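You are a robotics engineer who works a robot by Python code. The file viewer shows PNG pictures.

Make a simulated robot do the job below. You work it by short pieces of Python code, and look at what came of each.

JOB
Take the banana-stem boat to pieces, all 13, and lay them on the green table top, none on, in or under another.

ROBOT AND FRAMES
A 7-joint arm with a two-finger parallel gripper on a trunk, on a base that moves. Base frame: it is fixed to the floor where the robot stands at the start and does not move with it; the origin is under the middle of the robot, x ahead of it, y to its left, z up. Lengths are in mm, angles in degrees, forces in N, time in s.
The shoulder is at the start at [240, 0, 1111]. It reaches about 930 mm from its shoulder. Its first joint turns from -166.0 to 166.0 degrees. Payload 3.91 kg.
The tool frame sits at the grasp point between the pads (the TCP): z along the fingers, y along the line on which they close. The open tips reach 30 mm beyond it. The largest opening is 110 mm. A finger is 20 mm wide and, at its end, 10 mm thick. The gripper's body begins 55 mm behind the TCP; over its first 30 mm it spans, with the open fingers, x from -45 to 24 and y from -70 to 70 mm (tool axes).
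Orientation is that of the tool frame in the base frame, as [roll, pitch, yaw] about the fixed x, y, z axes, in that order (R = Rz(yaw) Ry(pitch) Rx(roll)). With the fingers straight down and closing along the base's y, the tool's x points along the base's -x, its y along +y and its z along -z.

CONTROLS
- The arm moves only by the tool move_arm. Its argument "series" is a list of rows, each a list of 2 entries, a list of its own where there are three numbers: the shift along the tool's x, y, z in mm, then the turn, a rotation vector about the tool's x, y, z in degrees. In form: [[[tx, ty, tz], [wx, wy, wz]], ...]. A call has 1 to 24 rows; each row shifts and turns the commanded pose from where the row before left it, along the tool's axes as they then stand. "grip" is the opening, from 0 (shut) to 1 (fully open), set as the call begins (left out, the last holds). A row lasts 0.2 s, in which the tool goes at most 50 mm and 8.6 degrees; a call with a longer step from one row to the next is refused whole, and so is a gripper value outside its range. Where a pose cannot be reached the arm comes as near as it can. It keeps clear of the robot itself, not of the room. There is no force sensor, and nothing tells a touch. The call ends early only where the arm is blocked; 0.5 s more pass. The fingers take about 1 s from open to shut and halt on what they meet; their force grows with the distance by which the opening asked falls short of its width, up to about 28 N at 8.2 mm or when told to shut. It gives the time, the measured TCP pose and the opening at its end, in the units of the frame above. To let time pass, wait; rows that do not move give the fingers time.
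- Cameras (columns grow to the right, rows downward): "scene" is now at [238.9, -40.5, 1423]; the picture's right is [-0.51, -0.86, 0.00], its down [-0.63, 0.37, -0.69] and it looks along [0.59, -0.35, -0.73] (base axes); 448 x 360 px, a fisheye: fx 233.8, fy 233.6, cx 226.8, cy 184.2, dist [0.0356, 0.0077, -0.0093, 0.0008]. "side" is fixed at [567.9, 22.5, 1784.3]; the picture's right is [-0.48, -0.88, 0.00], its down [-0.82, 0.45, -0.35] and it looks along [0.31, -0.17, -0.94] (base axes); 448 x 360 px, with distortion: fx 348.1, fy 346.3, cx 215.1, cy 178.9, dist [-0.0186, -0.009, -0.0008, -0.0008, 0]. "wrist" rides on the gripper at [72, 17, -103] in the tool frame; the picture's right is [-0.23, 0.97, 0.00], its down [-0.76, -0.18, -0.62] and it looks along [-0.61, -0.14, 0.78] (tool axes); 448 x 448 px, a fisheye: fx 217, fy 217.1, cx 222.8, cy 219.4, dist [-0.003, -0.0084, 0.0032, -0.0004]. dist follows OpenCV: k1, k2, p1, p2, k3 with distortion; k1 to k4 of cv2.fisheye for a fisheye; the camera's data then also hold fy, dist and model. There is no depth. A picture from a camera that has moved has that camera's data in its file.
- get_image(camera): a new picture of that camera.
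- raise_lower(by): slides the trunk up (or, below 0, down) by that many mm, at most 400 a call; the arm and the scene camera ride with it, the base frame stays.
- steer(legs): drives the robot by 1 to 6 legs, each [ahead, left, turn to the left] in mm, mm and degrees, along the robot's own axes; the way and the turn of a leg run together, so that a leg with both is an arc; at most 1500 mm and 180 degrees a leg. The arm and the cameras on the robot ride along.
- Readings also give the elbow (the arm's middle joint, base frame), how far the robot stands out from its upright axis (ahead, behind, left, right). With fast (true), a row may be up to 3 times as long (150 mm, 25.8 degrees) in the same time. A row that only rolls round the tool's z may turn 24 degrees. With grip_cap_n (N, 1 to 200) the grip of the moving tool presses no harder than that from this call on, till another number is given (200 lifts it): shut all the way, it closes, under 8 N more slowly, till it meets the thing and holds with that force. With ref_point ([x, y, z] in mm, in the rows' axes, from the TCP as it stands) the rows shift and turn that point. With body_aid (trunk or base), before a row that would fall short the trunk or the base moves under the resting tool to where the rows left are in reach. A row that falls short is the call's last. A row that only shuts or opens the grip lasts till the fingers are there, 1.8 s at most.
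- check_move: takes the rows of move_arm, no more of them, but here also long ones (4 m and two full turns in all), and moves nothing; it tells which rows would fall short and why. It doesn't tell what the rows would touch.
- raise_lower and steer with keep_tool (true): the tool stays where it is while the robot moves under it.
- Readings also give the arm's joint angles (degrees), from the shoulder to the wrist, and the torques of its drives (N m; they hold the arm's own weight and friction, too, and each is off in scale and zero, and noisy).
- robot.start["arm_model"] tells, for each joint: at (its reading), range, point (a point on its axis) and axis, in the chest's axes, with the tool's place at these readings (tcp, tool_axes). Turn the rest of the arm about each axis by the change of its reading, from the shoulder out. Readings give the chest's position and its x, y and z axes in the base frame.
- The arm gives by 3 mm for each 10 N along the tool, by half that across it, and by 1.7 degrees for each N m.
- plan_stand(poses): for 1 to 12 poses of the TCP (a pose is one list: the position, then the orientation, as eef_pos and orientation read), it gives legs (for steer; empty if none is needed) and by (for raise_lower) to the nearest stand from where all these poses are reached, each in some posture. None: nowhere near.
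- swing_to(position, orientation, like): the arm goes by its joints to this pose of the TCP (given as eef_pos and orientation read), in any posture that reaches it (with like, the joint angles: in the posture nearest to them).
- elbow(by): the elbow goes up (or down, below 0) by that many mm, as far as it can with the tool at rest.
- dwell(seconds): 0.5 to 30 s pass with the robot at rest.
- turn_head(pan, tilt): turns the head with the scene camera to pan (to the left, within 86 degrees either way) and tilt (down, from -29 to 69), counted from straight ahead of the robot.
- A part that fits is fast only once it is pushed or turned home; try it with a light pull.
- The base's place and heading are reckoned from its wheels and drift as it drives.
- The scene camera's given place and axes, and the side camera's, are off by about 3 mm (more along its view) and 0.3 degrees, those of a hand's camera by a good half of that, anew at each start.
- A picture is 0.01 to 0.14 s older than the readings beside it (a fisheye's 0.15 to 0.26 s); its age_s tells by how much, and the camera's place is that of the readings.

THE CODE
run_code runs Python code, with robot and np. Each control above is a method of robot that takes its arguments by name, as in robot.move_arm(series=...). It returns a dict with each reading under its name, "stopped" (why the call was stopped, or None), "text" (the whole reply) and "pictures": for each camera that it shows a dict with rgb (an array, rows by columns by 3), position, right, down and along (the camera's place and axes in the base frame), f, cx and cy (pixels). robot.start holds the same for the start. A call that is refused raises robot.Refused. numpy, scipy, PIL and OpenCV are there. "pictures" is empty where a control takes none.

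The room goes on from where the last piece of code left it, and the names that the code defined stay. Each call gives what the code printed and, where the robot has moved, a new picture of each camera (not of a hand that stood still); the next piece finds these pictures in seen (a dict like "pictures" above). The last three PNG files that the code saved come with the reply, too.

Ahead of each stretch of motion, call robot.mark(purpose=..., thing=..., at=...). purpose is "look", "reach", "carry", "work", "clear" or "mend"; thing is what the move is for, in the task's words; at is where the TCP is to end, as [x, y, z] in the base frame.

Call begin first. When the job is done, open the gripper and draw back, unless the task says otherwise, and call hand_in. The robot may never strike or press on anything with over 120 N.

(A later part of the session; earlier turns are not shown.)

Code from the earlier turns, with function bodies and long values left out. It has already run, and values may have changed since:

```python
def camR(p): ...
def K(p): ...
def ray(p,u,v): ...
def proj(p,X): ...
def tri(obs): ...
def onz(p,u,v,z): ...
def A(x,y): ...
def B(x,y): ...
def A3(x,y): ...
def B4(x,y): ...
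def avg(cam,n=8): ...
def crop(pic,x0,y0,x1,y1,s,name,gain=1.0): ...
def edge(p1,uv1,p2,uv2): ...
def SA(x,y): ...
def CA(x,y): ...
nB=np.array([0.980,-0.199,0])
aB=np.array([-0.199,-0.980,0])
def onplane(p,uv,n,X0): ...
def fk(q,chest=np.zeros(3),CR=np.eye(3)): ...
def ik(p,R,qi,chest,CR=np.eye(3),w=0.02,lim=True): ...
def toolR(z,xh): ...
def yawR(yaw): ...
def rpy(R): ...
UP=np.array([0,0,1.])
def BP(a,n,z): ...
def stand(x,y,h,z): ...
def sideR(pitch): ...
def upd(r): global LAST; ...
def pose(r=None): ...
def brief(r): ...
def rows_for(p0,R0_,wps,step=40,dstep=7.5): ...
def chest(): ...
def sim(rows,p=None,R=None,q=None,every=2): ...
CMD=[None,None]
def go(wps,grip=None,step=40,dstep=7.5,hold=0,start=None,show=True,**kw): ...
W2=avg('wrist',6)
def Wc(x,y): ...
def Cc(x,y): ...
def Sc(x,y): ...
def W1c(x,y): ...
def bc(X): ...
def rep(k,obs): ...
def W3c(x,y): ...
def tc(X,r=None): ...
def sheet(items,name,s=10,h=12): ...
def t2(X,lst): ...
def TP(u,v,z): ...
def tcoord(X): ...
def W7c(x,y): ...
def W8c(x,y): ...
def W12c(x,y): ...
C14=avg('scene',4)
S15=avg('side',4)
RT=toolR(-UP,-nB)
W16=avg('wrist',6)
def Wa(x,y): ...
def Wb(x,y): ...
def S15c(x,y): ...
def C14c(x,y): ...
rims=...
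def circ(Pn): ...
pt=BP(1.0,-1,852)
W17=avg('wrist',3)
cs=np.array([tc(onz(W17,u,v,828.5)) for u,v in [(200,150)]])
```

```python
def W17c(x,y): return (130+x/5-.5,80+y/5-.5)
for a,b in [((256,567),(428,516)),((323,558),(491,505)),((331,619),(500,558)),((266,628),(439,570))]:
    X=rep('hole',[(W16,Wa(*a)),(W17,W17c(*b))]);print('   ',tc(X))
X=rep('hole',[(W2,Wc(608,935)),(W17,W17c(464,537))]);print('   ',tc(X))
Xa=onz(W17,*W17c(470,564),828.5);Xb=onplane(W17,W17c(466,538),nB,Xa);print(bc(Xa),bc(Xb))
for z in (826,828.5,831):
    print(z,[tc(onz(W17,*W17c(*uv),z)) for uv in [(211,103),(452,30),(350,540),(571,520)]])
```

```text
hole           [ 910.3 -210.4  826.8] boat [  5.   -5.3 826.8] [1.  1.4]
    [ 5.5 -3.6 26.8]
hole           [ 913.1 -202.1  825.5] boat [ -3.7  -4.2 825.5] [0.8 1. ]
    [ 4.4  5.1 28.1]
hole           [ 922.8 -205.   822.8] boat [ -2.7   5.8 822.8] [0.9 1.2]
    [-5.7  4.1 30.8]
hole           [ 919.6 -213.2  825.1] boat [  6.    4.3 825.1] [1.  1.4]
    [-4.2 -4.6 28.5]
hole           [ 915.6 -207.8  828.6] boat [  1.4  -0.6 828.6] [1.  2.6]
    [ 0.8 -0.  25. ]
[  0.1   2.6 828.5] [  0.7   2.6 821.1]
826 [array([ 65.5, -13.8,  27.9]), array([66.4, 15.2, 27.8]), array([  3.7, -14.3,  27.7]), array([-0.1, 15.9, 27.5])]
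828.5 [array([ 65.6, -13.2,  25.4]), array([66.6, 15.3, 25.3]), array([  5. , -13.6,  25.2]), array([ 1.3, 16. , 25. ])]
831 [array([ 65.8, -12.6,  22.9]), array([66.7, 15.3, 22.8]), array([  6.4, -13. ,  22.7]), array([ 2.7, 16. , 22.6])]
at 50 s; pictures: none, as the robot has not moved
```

```python
pt=BP(1.0,-1,849.3)
r=go([(pt,RT)])
r=go([],grip=0,hold=1)
robot.mark(purpose='work',thing='thwart of the boat',at=[float(x) for x in pt+UP*20])
r=go([(pt+UP*9,RT,3),(pt+UP*22,RT,6.5)])
W18=avg('wrist',3);C18=avg('scene',3);crop(W18,60,60,390,290,4,'a.png',1.3);crop(C18,110,110,250,225,9,'b.png',1.1)
```

```text
{'stopped': None, 'time_s': 50.0, 'eef_pos': [915.6, -207.6, 849.7], 'orientation': [-179.8, -0.2, 168.7], 'grip_width': 41.8, 'joint angles': [-22.9, 94.1, 103.0, 83.9, 84.2, 77.5, 131.6], 'joint torques': [0.31, 17.03, -8.28, -0.6, 0.03, -0.07, -0.11], 'elbow': [705.0, 80.1, 1130.0], 'chest position': [265.6, -30.3, 1110.0]}
err [ 0.3 -0.3  0.4] [-0.2  0.2  0.2]
{'stopped': None, 'time_s': 51.0, 'eef_pos': [915.6, -207.7, 849.8], 'orientation': [-179.8, -0.2, 168.7], 'grip_width': 28.6, 'joint angles': [-22.9, 94.0, 103.0, 83.9, 84.2, 77.5, 131.6], 'joint torques': [-0.15, 17.11, -8.16, -0.41, -0.04, 0.0, -0.1], 'elbow': [705.0, 80.1, 1130.0], 'chest position': [265.6, -30.3, 1110.0]}
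err [ 0.3 -0.4  0.5] [-0.2  0.2  0.2]
{'stopped': None, 'time_s': 52.4, 'eef_pos': [917.3, -207.0, 873.2], 'orientation': [-179.7, -0.1, 168.7], 'grip_width': 28.6, 'joint angles': [-23.4, 95.8, 101.4, 84.4, 82.7, 79.1, 131.7], 'joint torques': [0.25, 16.53, -8.21, -1.02, -0.07, 0.03, -0.08], 'elbow': [708.0, 83.0, 1138.4], 'chest position': [265.5, -30.3, 1110.0]}
err [2.  0.3 1.9] [-0.3  0.2  0.2]
at 52 s; pictures: scene, wrist, side, a.png, b.png
```

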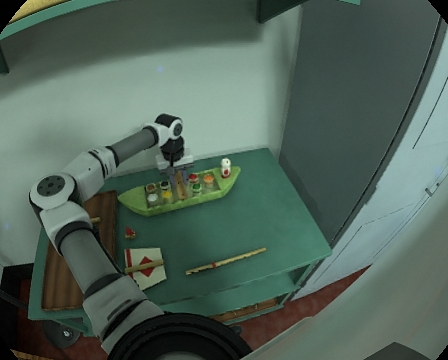

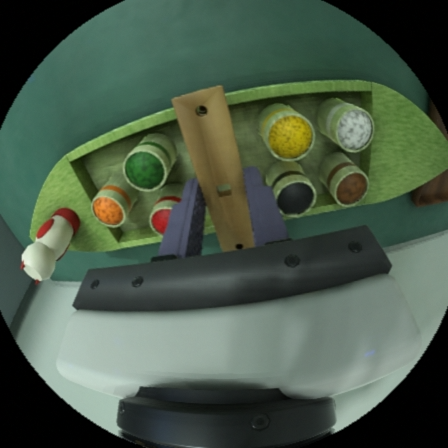

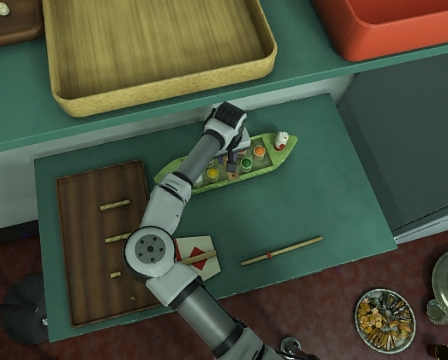

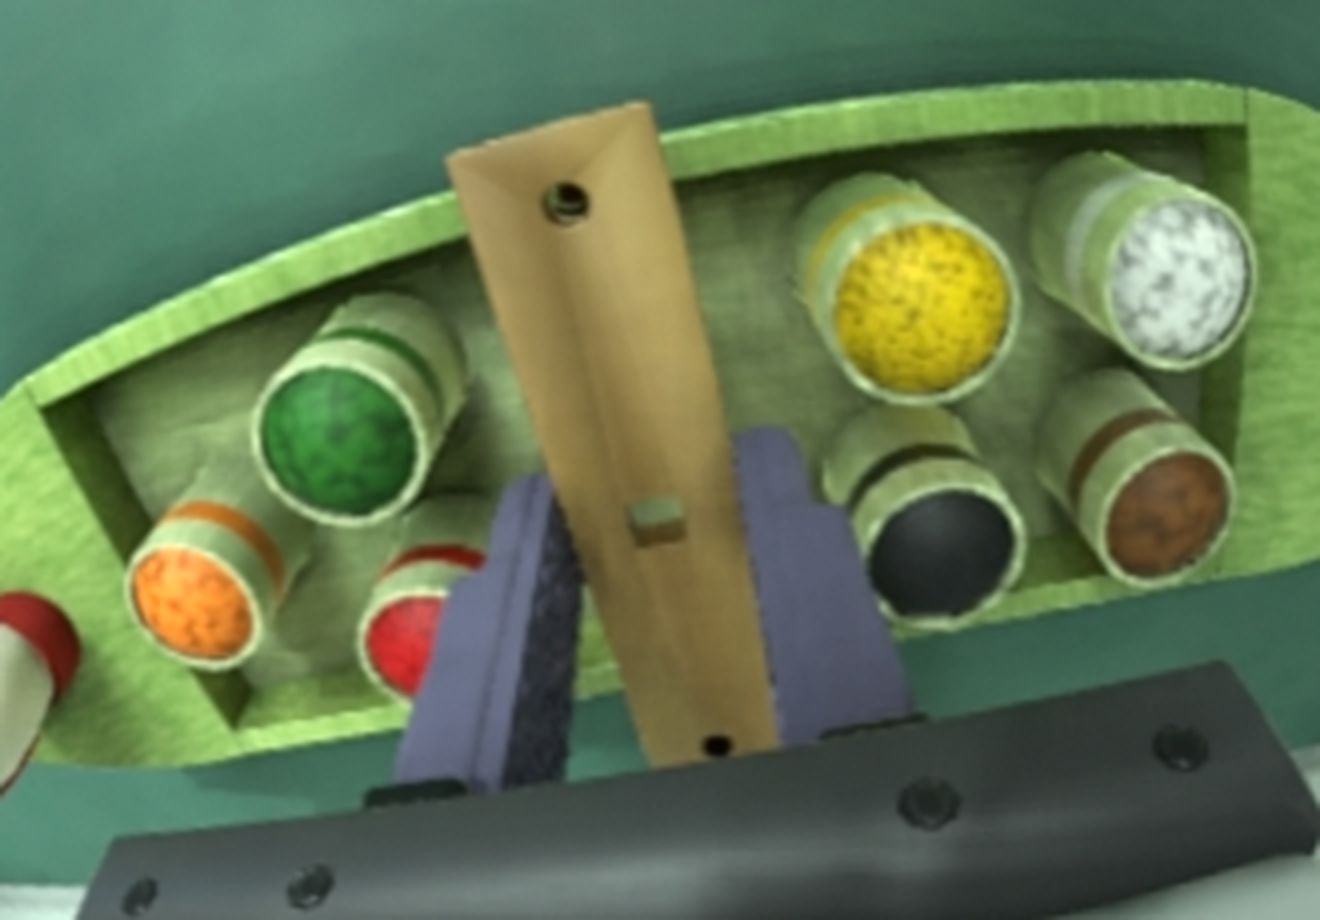

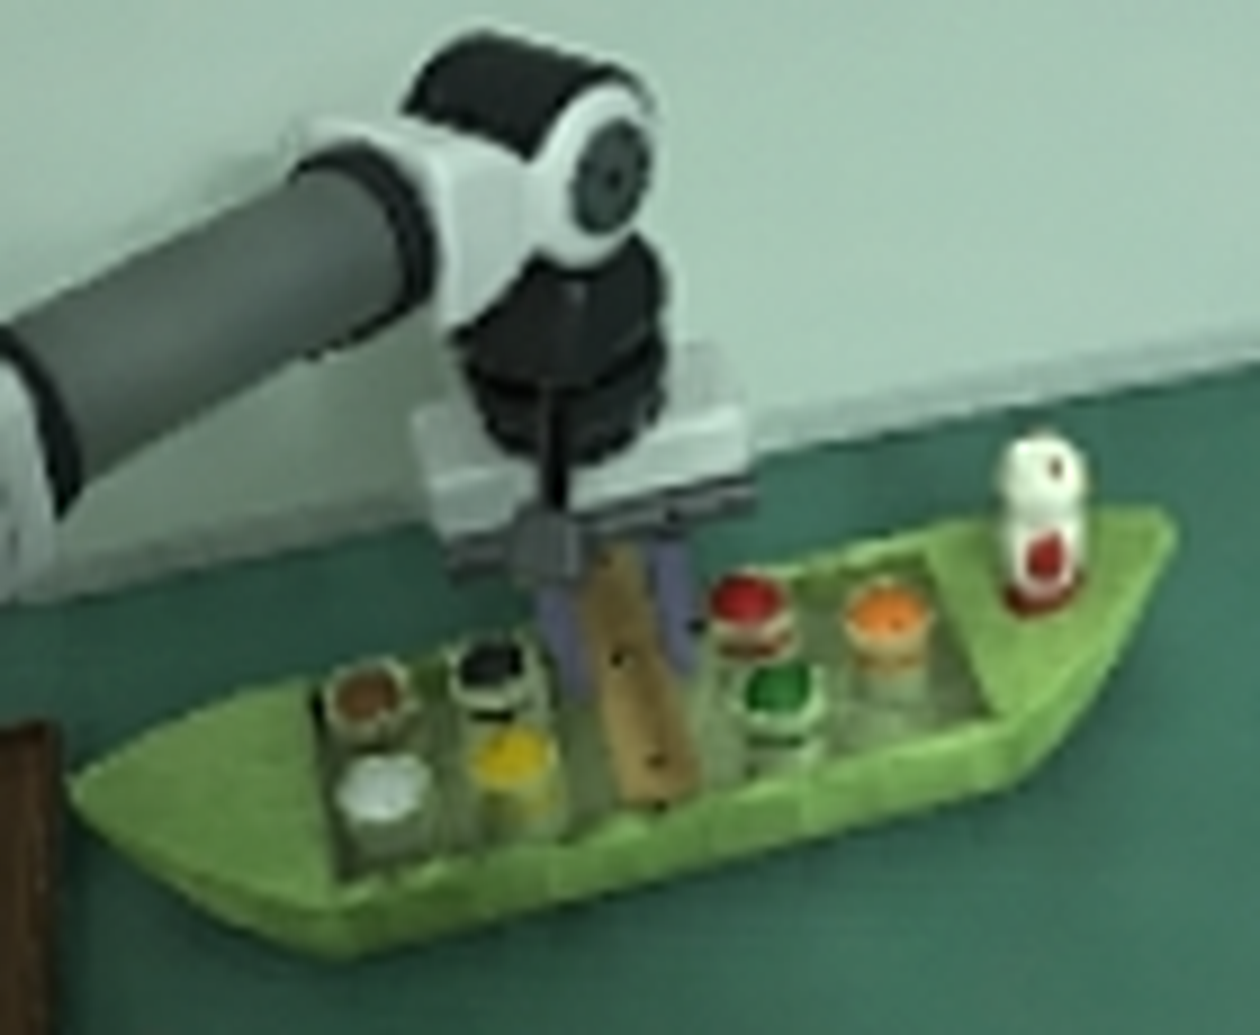

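```python
robot.mark(purpose='carry',thing='thwart of the boat',at=[float(x) for x in TP(765,-65,814)])
r=go([(BP(0,-15,893),RT,25),(TP(790,-60,890),RT,35),(TP(765,-65,850),RT,25),(TP(765,-65,823),RT,14),(TP(765,-65,813.8),RT,3.2)])
W19=avg('wrist',3);C19=avg('scene',3);S19=avg('side',3);crop(W19,60,60,390,290,4,'a.png',1.3);crop(C19,110,110,290,300,6,'b.png',1.1);crop(S19,150,105,305,205,8,'c.png',1.3)
```

```text
{'stopped': None, 'time_s': 55.2, 'eef_pos': [757.9, -124.8, 813.9], 'orientation': [-179.8, -0.2, 168.7], 'grip_width': 28.6, 'joint angles': [-44.1, 96.2, 108.6, 121.1, 94.1, 70.8, 114.8], 'joint torques': [0.44, 12.56, -7.82, 0.54, 0.01, -0.08, -0.13], 'elbow': [643.2, 198.1, 1141.6], 'chest position': [265.6, -30.3, 1110.0]}
err [ 0.3 -0.5  0.1] [-0.2  0.2  0.2]
at 55 s; pictures: scene, wrist, side, a.png, b.png, c.png
```

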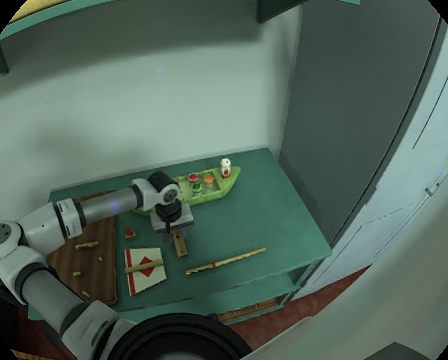

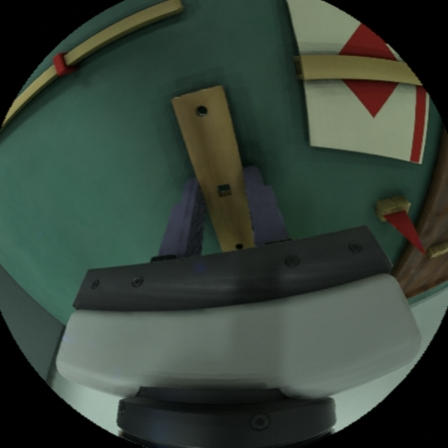

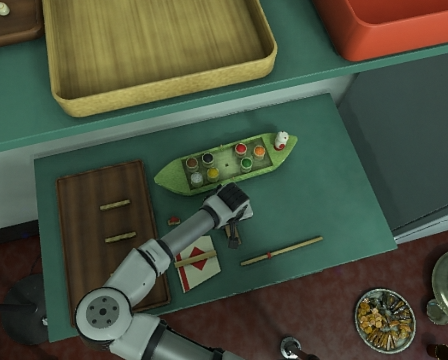

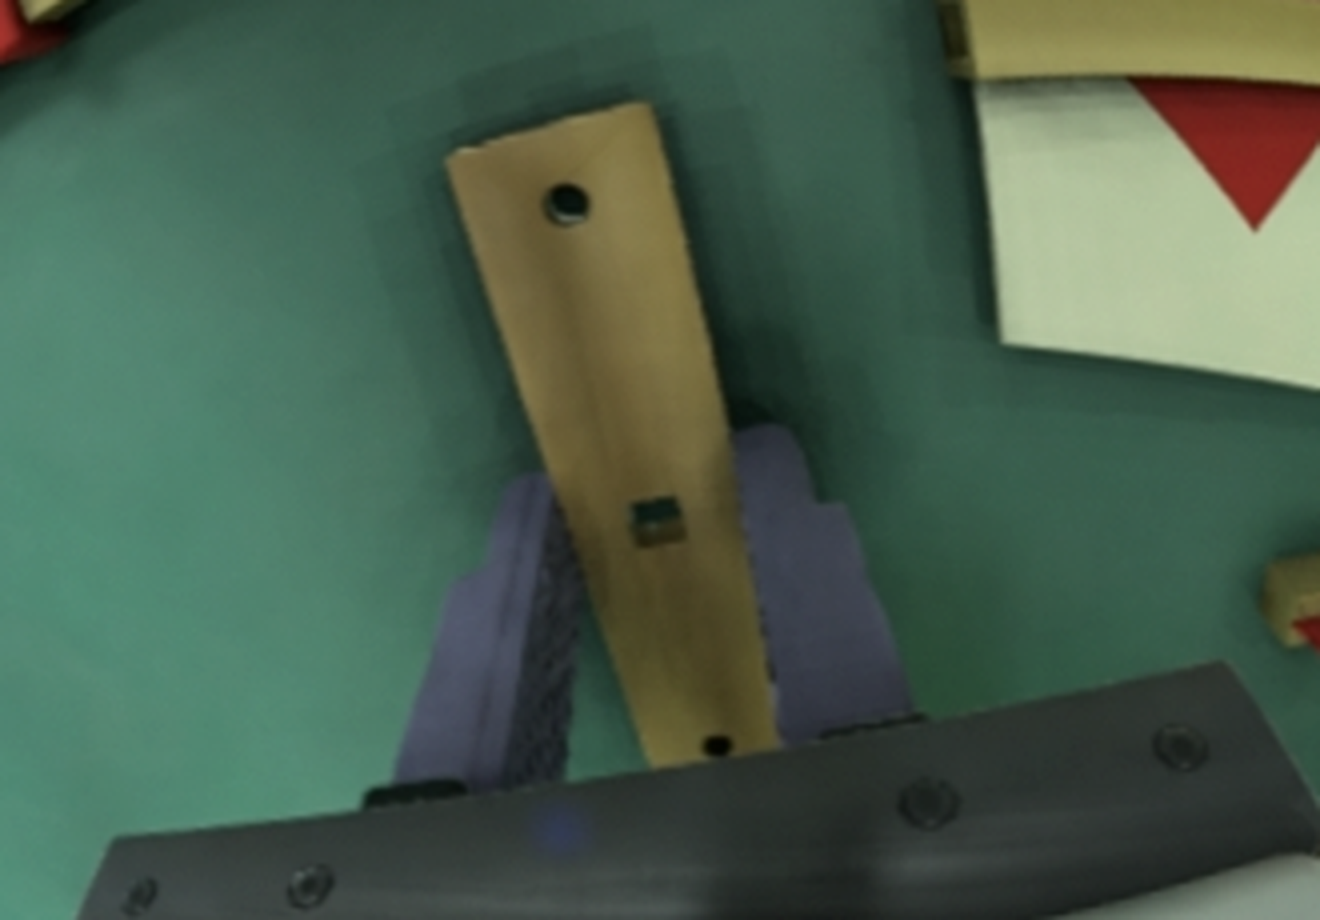

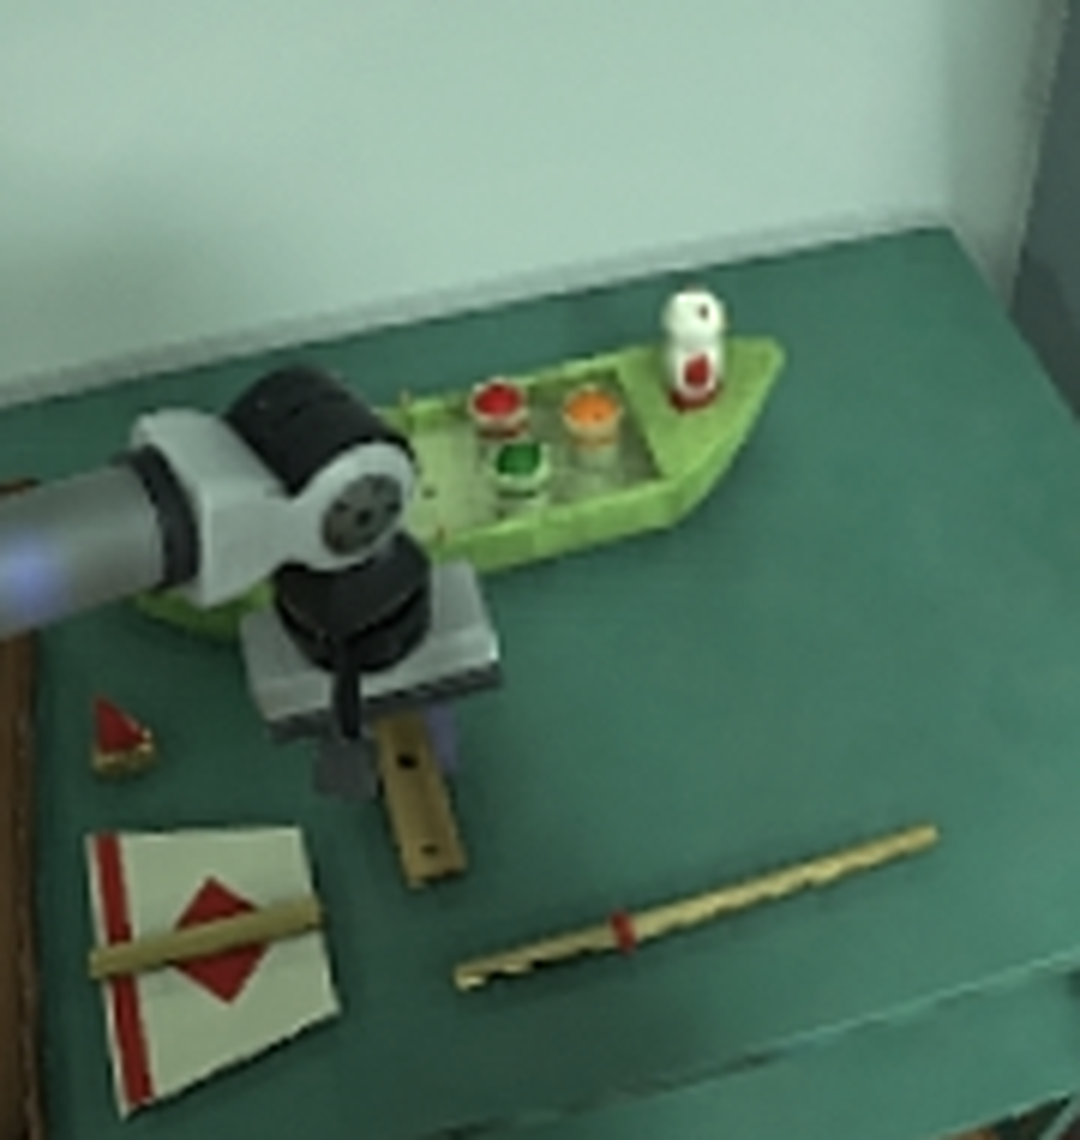

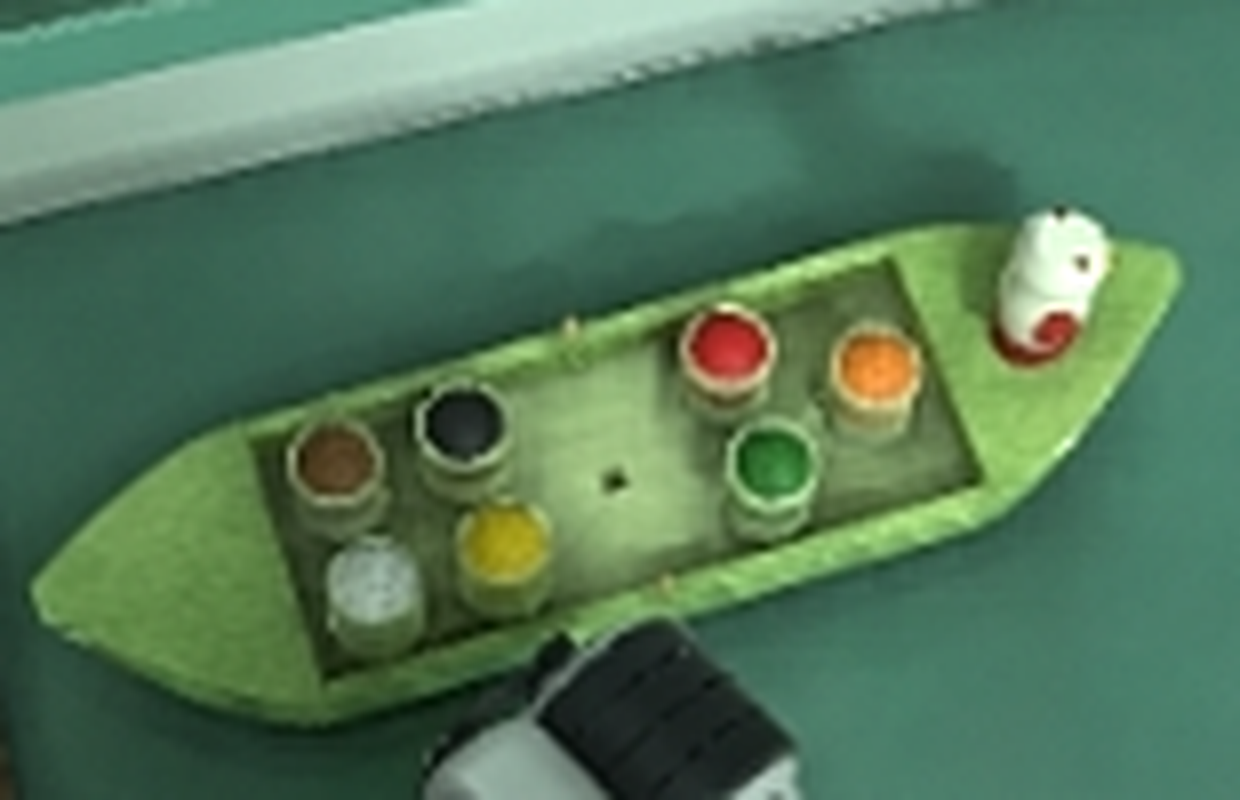

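```python
rep('floor hole',[(S19,(150+614/8-.5,105+480/8-.5)),(C19,(110+430/6-.5,110+493/6-.5))])
CUP={'yellow':(-49.5,-26),'white':(-99,-25.8),'brown':(-99.5,23),'black':(-50,24.3),'green':(53.3,-24.7),'orange':(103,0.5),'red':(53.2,24.8)}
RC=toolR(-UP,aB-nB)
print(rpy(RC))
robot.mark(purpose='clear',thing='thwart of the boat',at=[float(x) for x in TP(767,-65,850)])
r=go([],grip=0.42,hold=1,show=False)
a,n=CUP['yellow']
robot.mark(purpose='reach',thing='yellow cup of the boat',at=[float(x) for x in BP(a,n,857)])
r=go([(TP(767,-65,850),RT,20),(TP(815,-68,895),yawR(188),30,8),(BP(a,n,895),RC,30,8),(BP(a,n,882),RC,13)])
W20=avg('wrist',4);crop(W20,110,50,340,270,5,'a.png',1.3);print(bc(pose()[0]))
```

```text
floor hole     [ 916.  -206.1  806.8] boat [ -0.3  -0.6 806.8] [0.4 0.4]
[ 180.     0.  -146.5]
{'stopped': None, 'time_s': 58.5, 'eef_pos': [902.7, -152.3, 882.4], 'orientation': [179.9, 0.0, -146.3], 'grip_width': 45.9, 'joint angles': [-31.5, 99.2, 102.6, 91.6, 80.9, 77.6, 88.3], 'joint torques': [0.09, 16.11, -8.64, -0.8, -0.13, 0.01, -0.06], 'elbow': [687.1, 129.1, 1163.1], 'chest position': [265.6, -30.3, 1110.0]}
err [1.8 0.5 0.4] [0.1 0.1 0.2]
[-50.4 -24.3 882.4]
at 58 s; pictures: scene, wrist, side, a.png
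```

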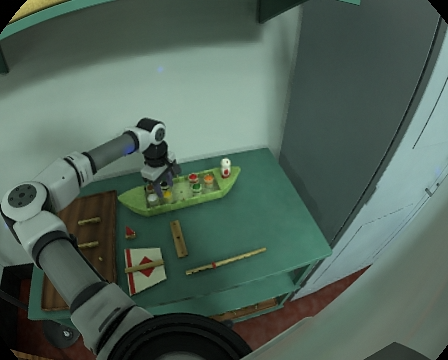

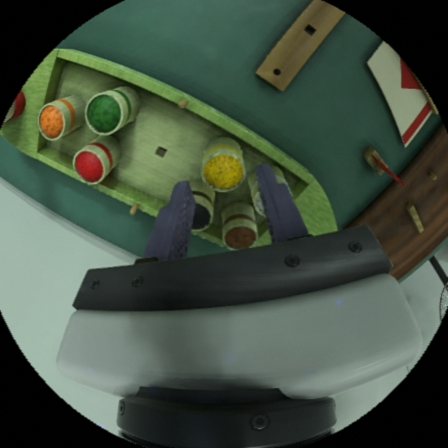

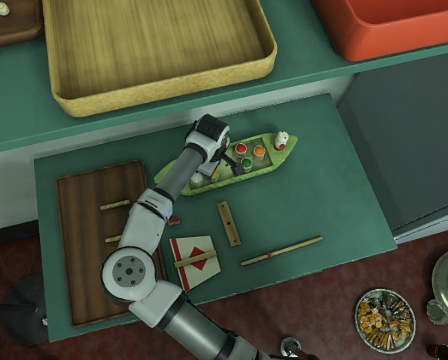

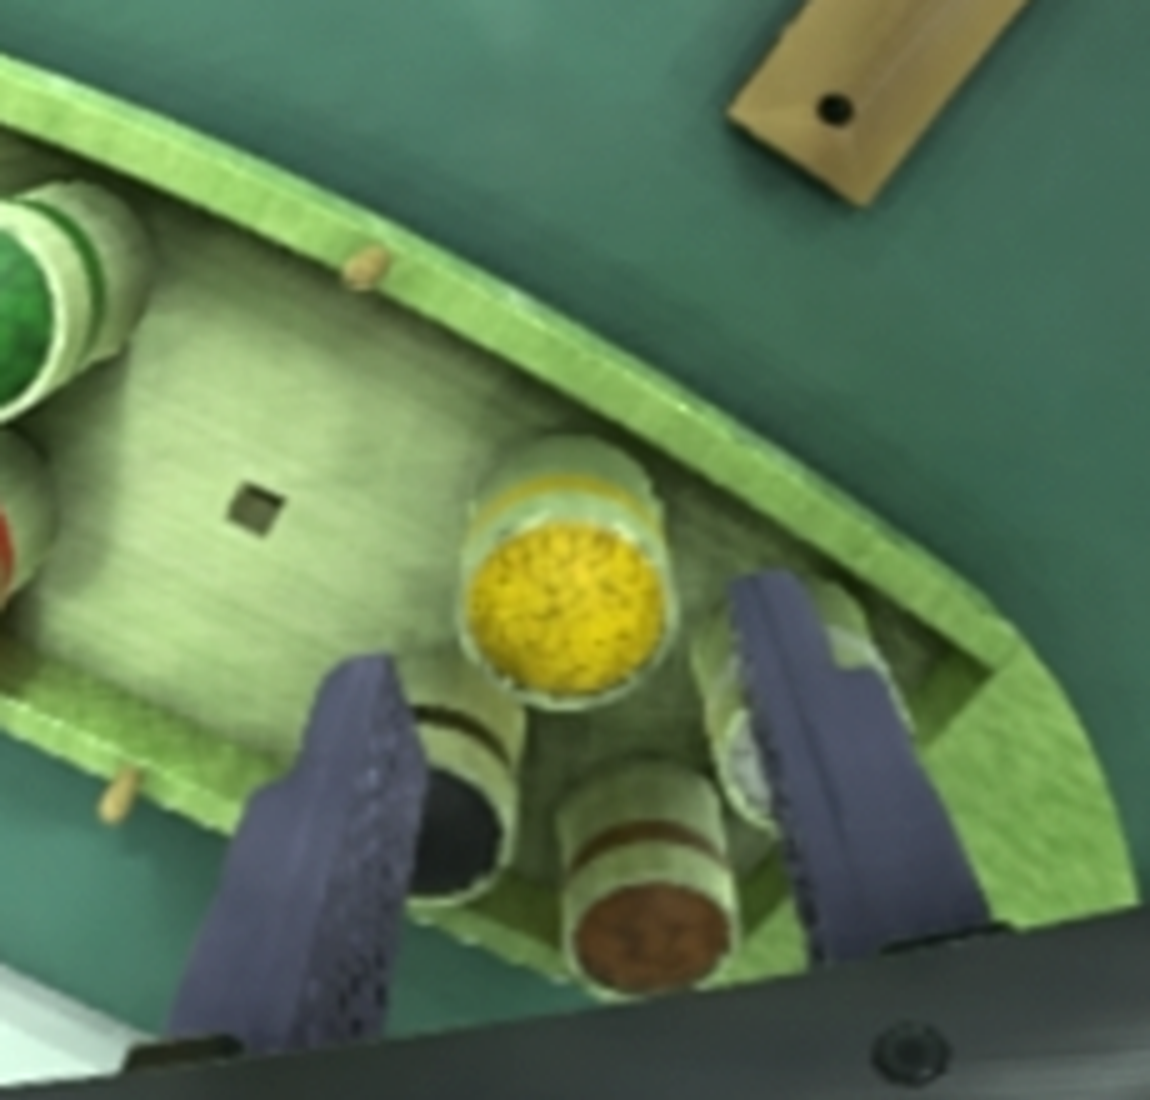

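```python
def W20c(x,y): return (110+x/5-.5,50+y/5-.5)
for z in (836,839,842):
    pts_=[onz(W20,*W20c(*uv),z) for uv in [(461,610),(560,711),(679,605),(570,508),(490,680),(650,678)]]
    c,rr=circ([bc(x)[:2] for x in pts_]);print(z,c,2*rr,tc(BP(c[0],c[1],z)))
    c,rr=circ([bc(onz(W20,*W20c(*uv),z))[:2] for uv in [(563,935),(650,876),(740,925),(640,999)]]);print('  brown',c,2*rr)
rep('floor hole',[(W20,W20c(256,509)),(S19,(150+614/8-.5,105+480/8-.5))])
rep('floor hole',[(W20,W20c(256,509)),(C19,(110+430/6-.5,110+493/6-.5))])
rep('hold NL',[(W20,W20c(996,668)),(W16,Wa(1138,100))])
rep('hold NL floor',[(W20,W20c(945,645)),(W16,Wa(1082,112))])
for z in (802,805,808):
    c,rr=circ([bc(onz(W20,*W20c(*uv),z))[:2] for uv in [(478,480),(520,442),(575,432),(625,448),(655,490)]]);print('base',z,c,2*rr)
```

```text
836 [-50.6 -25.9] 33.743338931754984 [ 1.   1.1 46.4]
  brown [-99.5  22.8] 32.75093773107184
839 [-49.8 -27.1] 33.06119596143677 [ 2.4  1.5 43.4]
  brown [-97.8  20.6] 32.0888567796356
842 [-49.  -28.3] 32.37905299111851 [ 3.8  1.8 40.4]
  brown [-96.   18.4] 31.426775828198753
floor hole     [ 918.7 -208.8  796.7] boat [  1.8   2.6 796.7] [1.5 0.4]
floor hole     [ 910.8 -204.4  812.2] boat [ -0.9  -6.  812.2] [1.  0.3]
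hold NL        [892.3 -67.2 810.2] boat [-131.7  -51.5  810.2] [0.3 0.3]
hold NL floor  [893.9 -74.8 803.6] boat [-124.6  -48.3  803.6] [1.4 1.2]
base 802 [-49.  -27.1] 34.31193939881002
base 805 [-48.4 -28.1] 33.74759829025382
base 808 [-47.8 -29. ] 33.18325718178308
at 58 s; pictures: none, as the robot has not moved
```

```python
ZG=855.5
r=go([(BP(a,n,ZG),RC,9)])
r=go([],grip=0.26,hold=1)
robot.mark(purpose='carry',thing='yellow cup of the boat',at=[float(x) for x in TP(735,10,838)])
r=go([(BP(a,n,ZG+10),RC,5),(BP(a,n,905),RC,20)])
W21=avg('wrist',3);C21=avg('scene',3);crop(W21,110,50,340,270,5,'a.png',1.3);crop(C21,110,110,250,225,9,'b.png',1.1)
```

```text
{'stopped': None, 'time_s': 59.4, 'eef_pos': [900.6, -151.0, 856.6], 'orientation': [179.9, 0.0, -146.3], 'grip_width': 45.9, 'joint angles': [-31.1, 97.1, 104.6, 91.6, 83.0, 75.5, 87.8], 'joint torques': [-0.06, 16.13, -8.44, -0.43, 0.05, -0.06, -0.15], 'elbow': [690.1, 129.0, 1148.7], 'chest position': [265.6, -30.3, 1110.0]}
err [-0.3  1.8  1.1] [0.1 0.1 0.2]
{'stopped': None, 'time_s': 60.4, 'eef_pos': [900.5, -151.0, 856.7], 'orientation': [179.9, 0.0, -146.3], 'grip_width': 32.8, 'joint angles': [-31.1, 97.1, 104.6, 91.6, 83.0, 75.6, 87.8], 'joint torques': [0.3, 16.46, -8.31, -0.72, -0.06, 0.0, -0.1], 'elbow': [690.1, 129.0, 1148.7], 'chest position': [265.6, -30.3, 1110.0]}
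err [-0.4  1.8  1.2] [0.1 0.1 0.2]
{'stopped': None, 'time_s': 61.7, 'eef_pos': [902.5, -155.3, 906.3], 'orientation': [179.9, 0.0, -146.3], 'grip_width': 32.8, 'joint angles': [-31.5, 100.9, 100.8, 91.7, 79.3, 79.2, 88.3], 'joint torques': [-0.09, 15.62, -8.41, -1.19, -0.1, 0.05, -0.09], 'elbow': [684.0, 128.2, 1171.8], 'chest position': [265.6, -30.3, 1110.0]}
err [ 1.6 -2.5  1.3] [0.1 0.1 0.2]
at 62 s; pictures: scene, wrist, side, a.png, b.png
```

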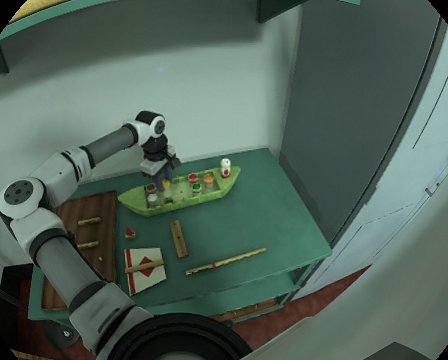

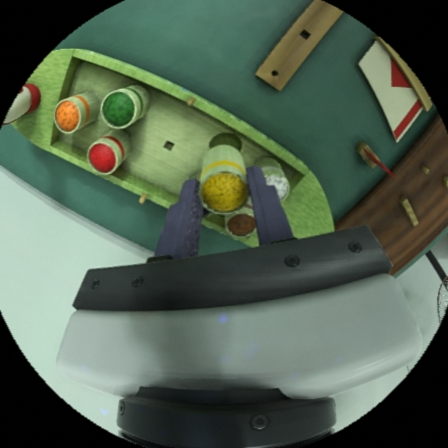

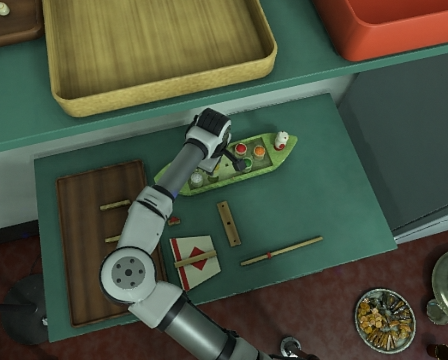

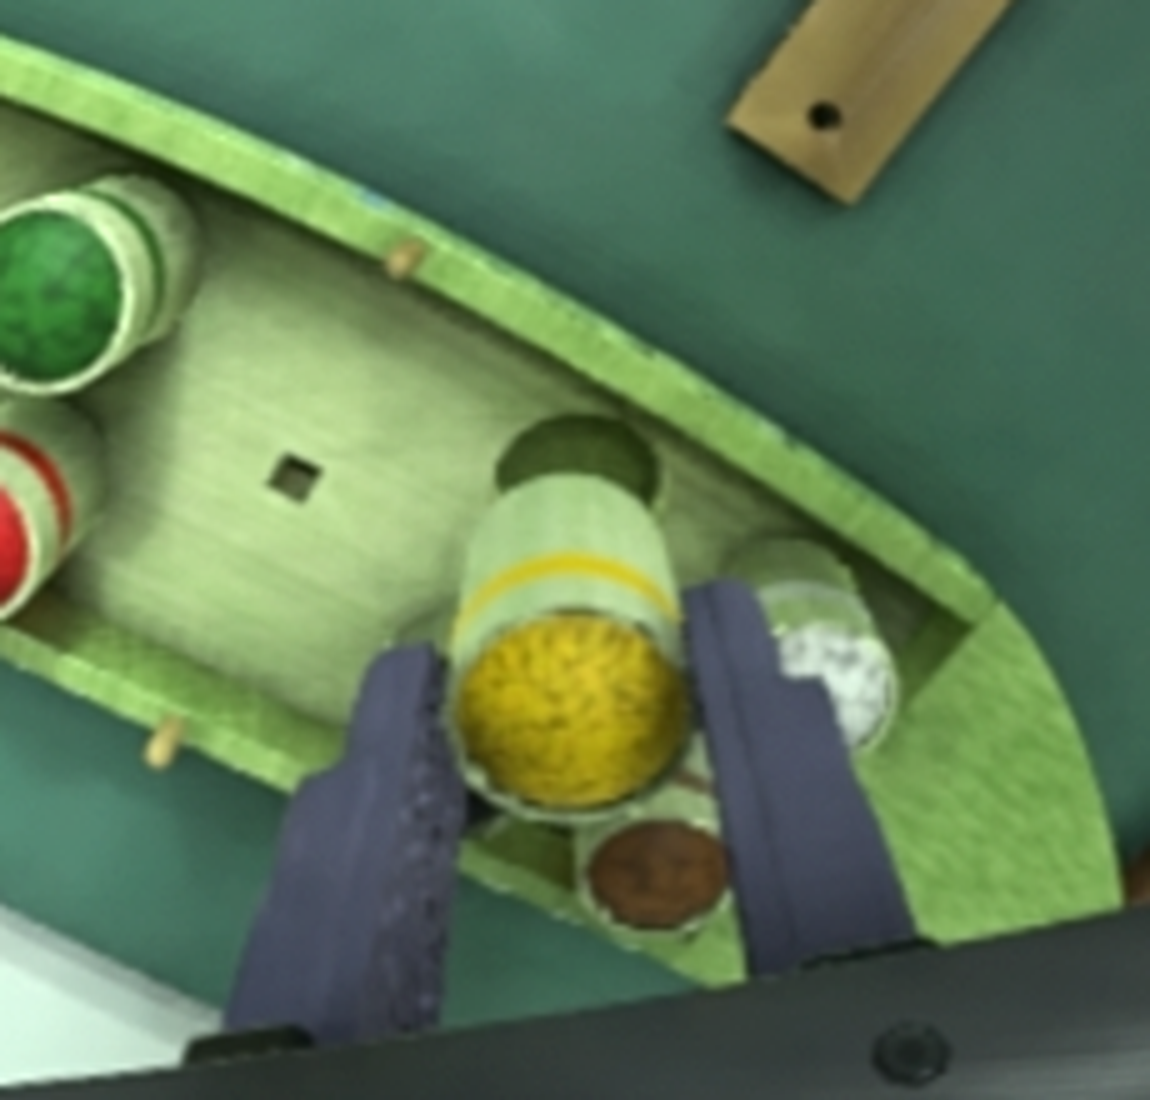

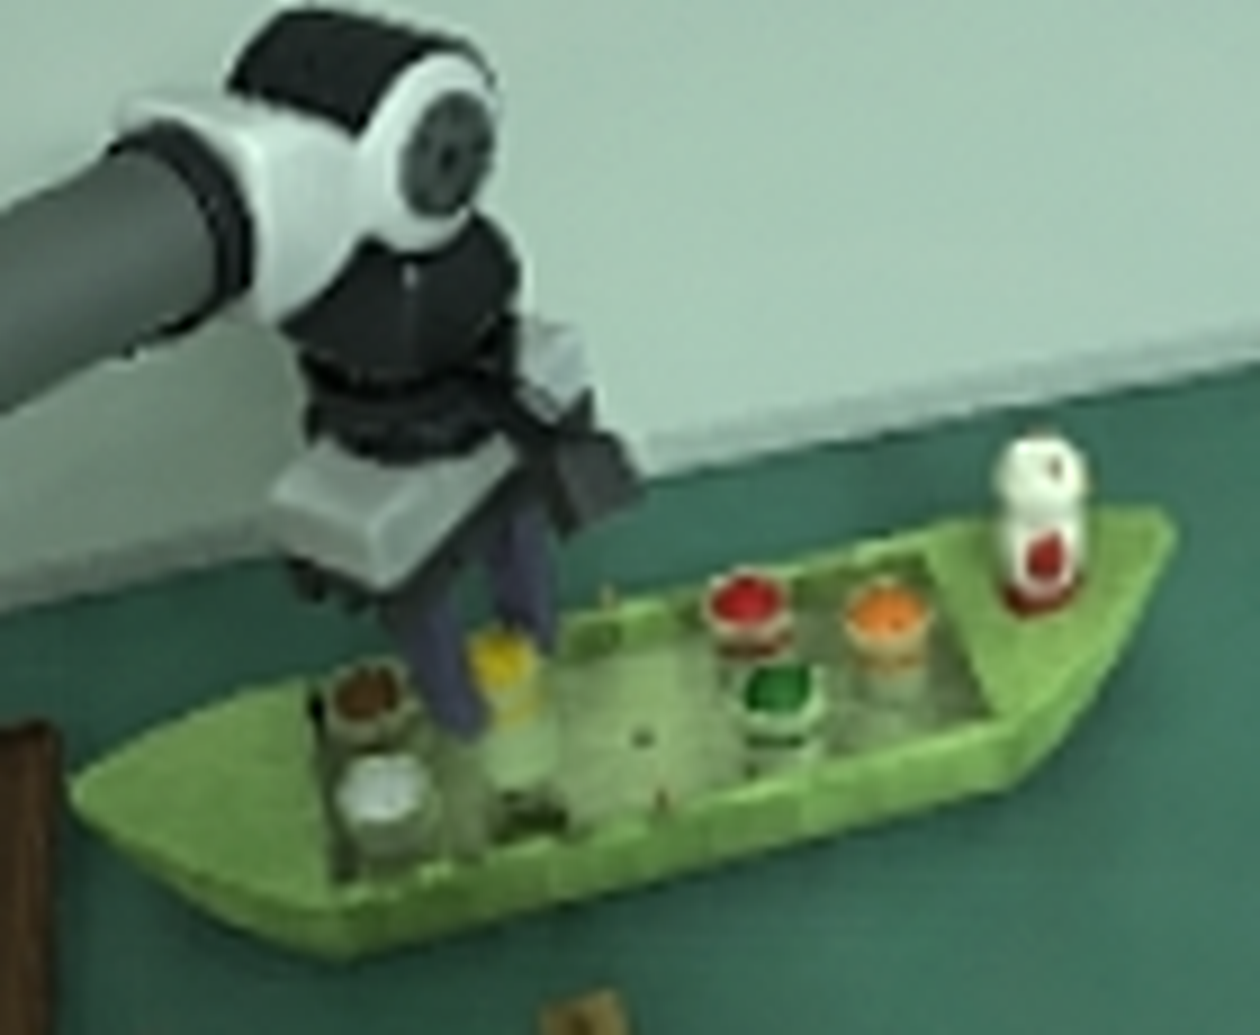

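```python
p,R=pose()
def tpl(W,uv,zz,pp=None):
    p,R=pp or pose();return R.T@(onplane(W,uv,R[:,2],p+R[:,2]*zz)-p)
for zz in (17,19,21):
    c,rr=circ([tpl(W21,W20c(*uv),zz)[:2] for uv in [(447,705),(570,600),(560,823),(470,785),(670,775),(490,628),(655,625)]]);print('rim',zz,c,2*rr)
for zz in (55,58,61,64,67):
    q=[tpl(W21,W20c(*uv),zz)[:2] for uv in [(478,520),(510,488),(570,474),(625,486),(658,520)]]
    c,rr=circ(q);print('base',zz,c,2*rr,q[2])
X=onplane(C21,(110+522/9-.5,110+783/9-.5),nB,p-16*nB);print(bc(X),tc(X))
```

```text
rim 17 [-0.6  1. ] 33.77814785777943
rim 19 [-1.8  0.8] 34.33660369955579
rim 21 [-3.   0.5] 34.89505954133215
base 55 [3.7 1.8] 33.05764573871288 [19.5  5.8]
base 58 [2.4 1.5] 33.68149336570948 [18.5  5.6]
base 61 [1.1 1.2] 34.305340992706306 [17.5  5.3]
base 64 [-0.2  0.9] 34.9291886197029 [16.5  5.1]
base 67 [-1.5  0.6] 35.55303624669963 [15.5  4.9]
[-51.2 -39.9 841.8] [ 8.6 13.9 64.5]
at 62 s; pictures: none, as the robot has not moved
```

```python
r=go([(TP(860,-50,912),RC,30),(TP(745,5,885),RC,35),(TP(735,10,857),RC,15),(TP(735,10,846),RC,3)])
W22=avg('wrist',3);C22=avg('scene',3);crop(W22,150,100,300,250,7,'a.png',1.5);crop(C22,110,110,290,300,6,'b.png',1.1)
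```

```text
{'stopped': None, 'time_s': 64.4, 'eef_pos': [709.9, -190.5, 850.2], 'orientation': [179.9, 0.1, -146.3], 'grip_width': 32.8, 'joint angles': [-35.1, 101.5, 105.8, 126.6, 89.9, 70.8, 56.6], 'joint torques': [-0.49, 10.71, -5.21, -0.09, -0.12, -0.19, -0.04], 'elbow': [676.6, 147.3, 1173.5], 'chest position': [265.1, -30.1, 1110.3]}
err [-0.3 -0.8  4.2] [ 0.1 -0.   0.2]
at 64 s; pictures: scene, wrist, side, a.png, b.png
```

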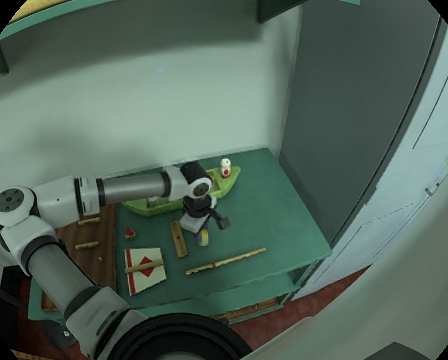

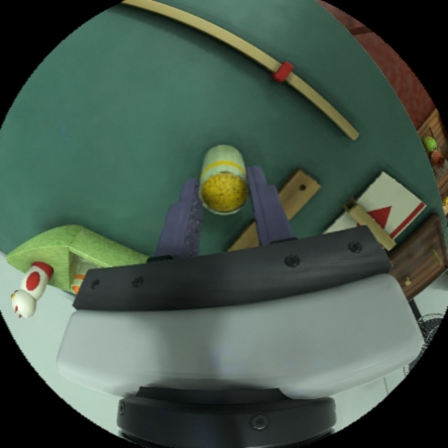

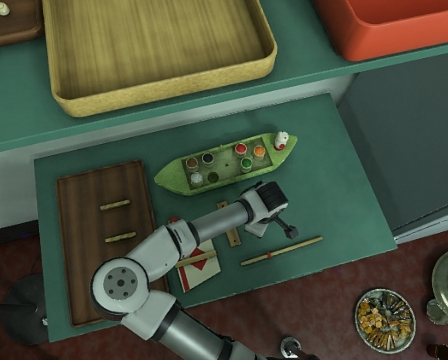

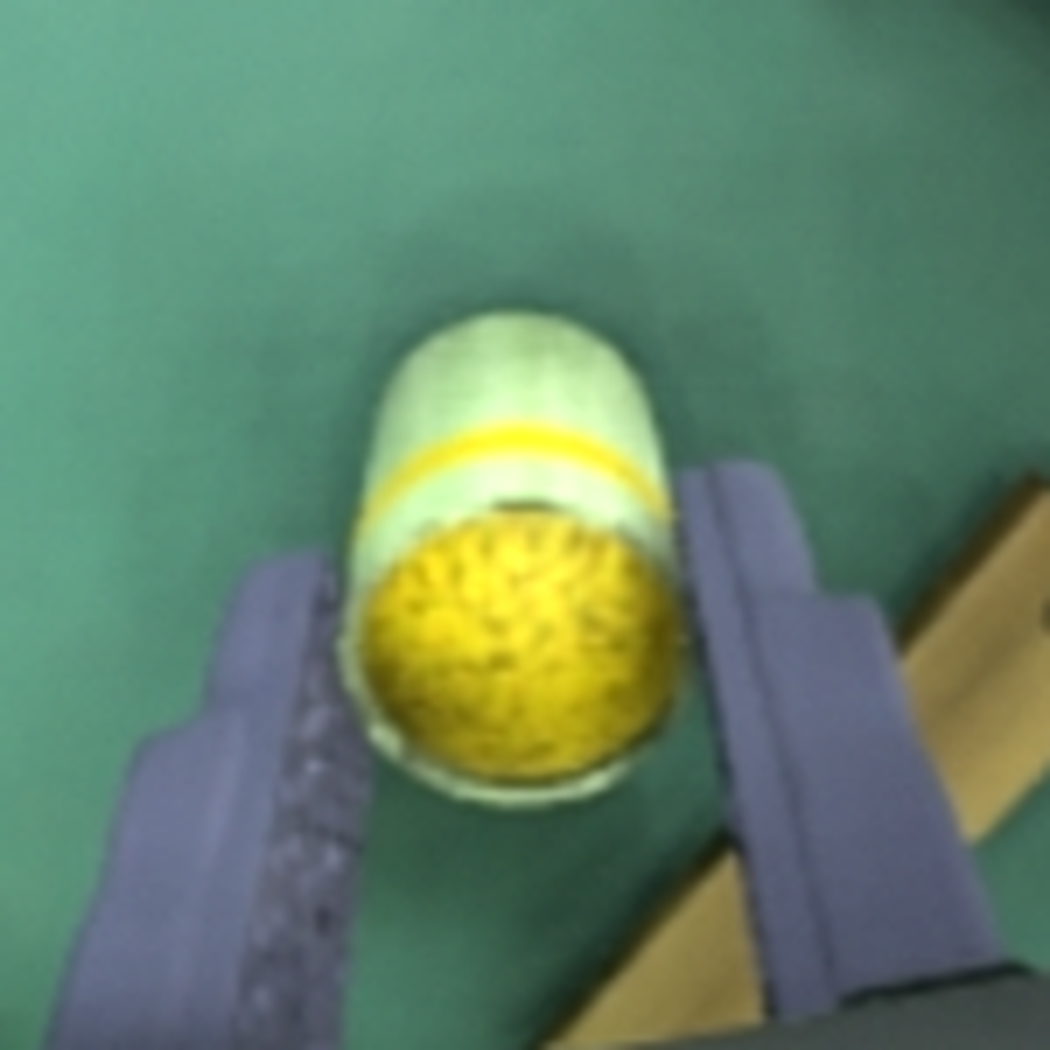

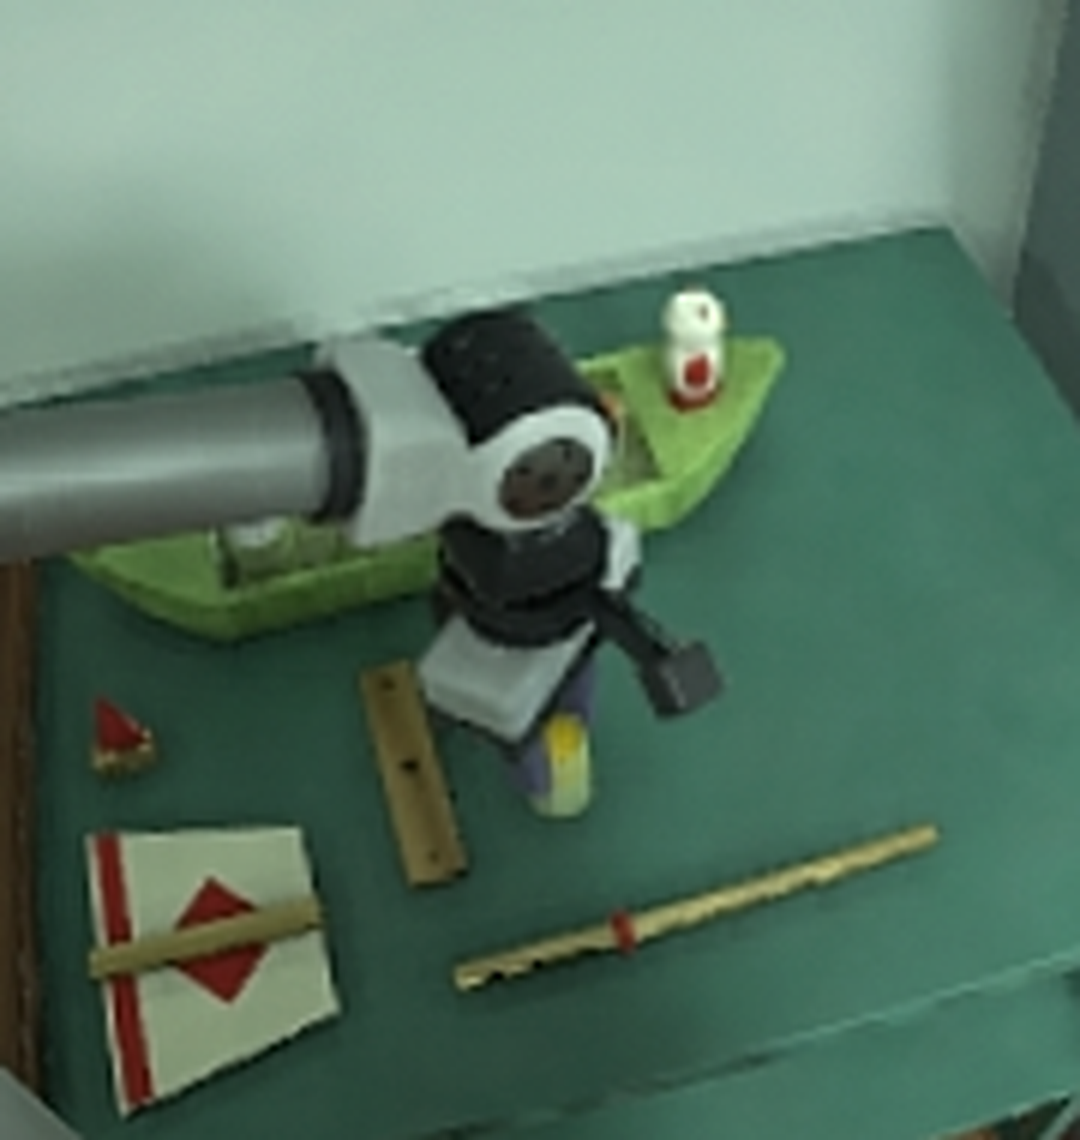

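```python
def L(x): return [round(float(v),1) for v in x]
def release(name,zup=884):
    p=CMD[0].copy();p[2]=zup
    robot.mark(purpose='clear',thing=name,at=L(p))
    r=go([],grip=0.42,hold=1,show=False)
    return p
def reach_cup(k,pup,R=None):
    R=RC if R is None else R
    a,n=CUP[k]
    robot.mark(purpose='reach',thing=k+' cup of the boat',at=L(BP(a,n,ZG)))
    top=BP(a,n,892);d=top-pup;d[2]=0;d/=np.linalg.norm(d)
    r=go([(pup,CMD[1],18),(pup+d*25+UP*14,CMD[1],35),(top-d*20+UP*6,R,42,8),(top-UP*4,R,25),(BP(a,n,872),R,16),(BP(a,n,ZG),R,8.5)],show=False)
    print('at',k,bc(pose()[0]),r['stopped'],r['joint torques'])
    return r
def carry_cup(k,u,v,zc=922):
    a,n=CUP[k];R=CMD[1]
    r=go([],grip=0.26,hold=1,show=False);print('grip',r['grip_width'])
    assert 30<r['grip_width']<35
    robot.mark(purpose='carry',thing=k+' cup of the boat',at=L(TP(u,v,849)))
    top=BP(a,n,zc);end=TP(u,v,zc-12);d=end-top;d[2]=0;d/=np.linalg.norm(d)
    r=go([(BP(a,n,ZG+14),R,7),(top-UP*8,R,23),(top+d*18,R,25),(end-d*20,RC,36,8),(TP(u,v,888),RC,32),(TP(u,v,858),RC,15),(TP(u,v,849),RC,3)],show=False)
    print('set',k,tcoord(pose()[0]),r['stopped'],r['grip_width'],r['joint torques'])
    return r
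pup=release('yellow cup of the boat')
r=reach_cup('white',pup)
W23=avg('wrist',2);crop(W23,110,50,340,270,5,'a.png',1.3)
```

```text
at white [-100.1  -26.5  857. ] None [-0.28, 16.07, -8.43, -0.48, 0.02, -0.11, -0.15]
at 68 s; pictures: scene, wrist, side, a.png
```

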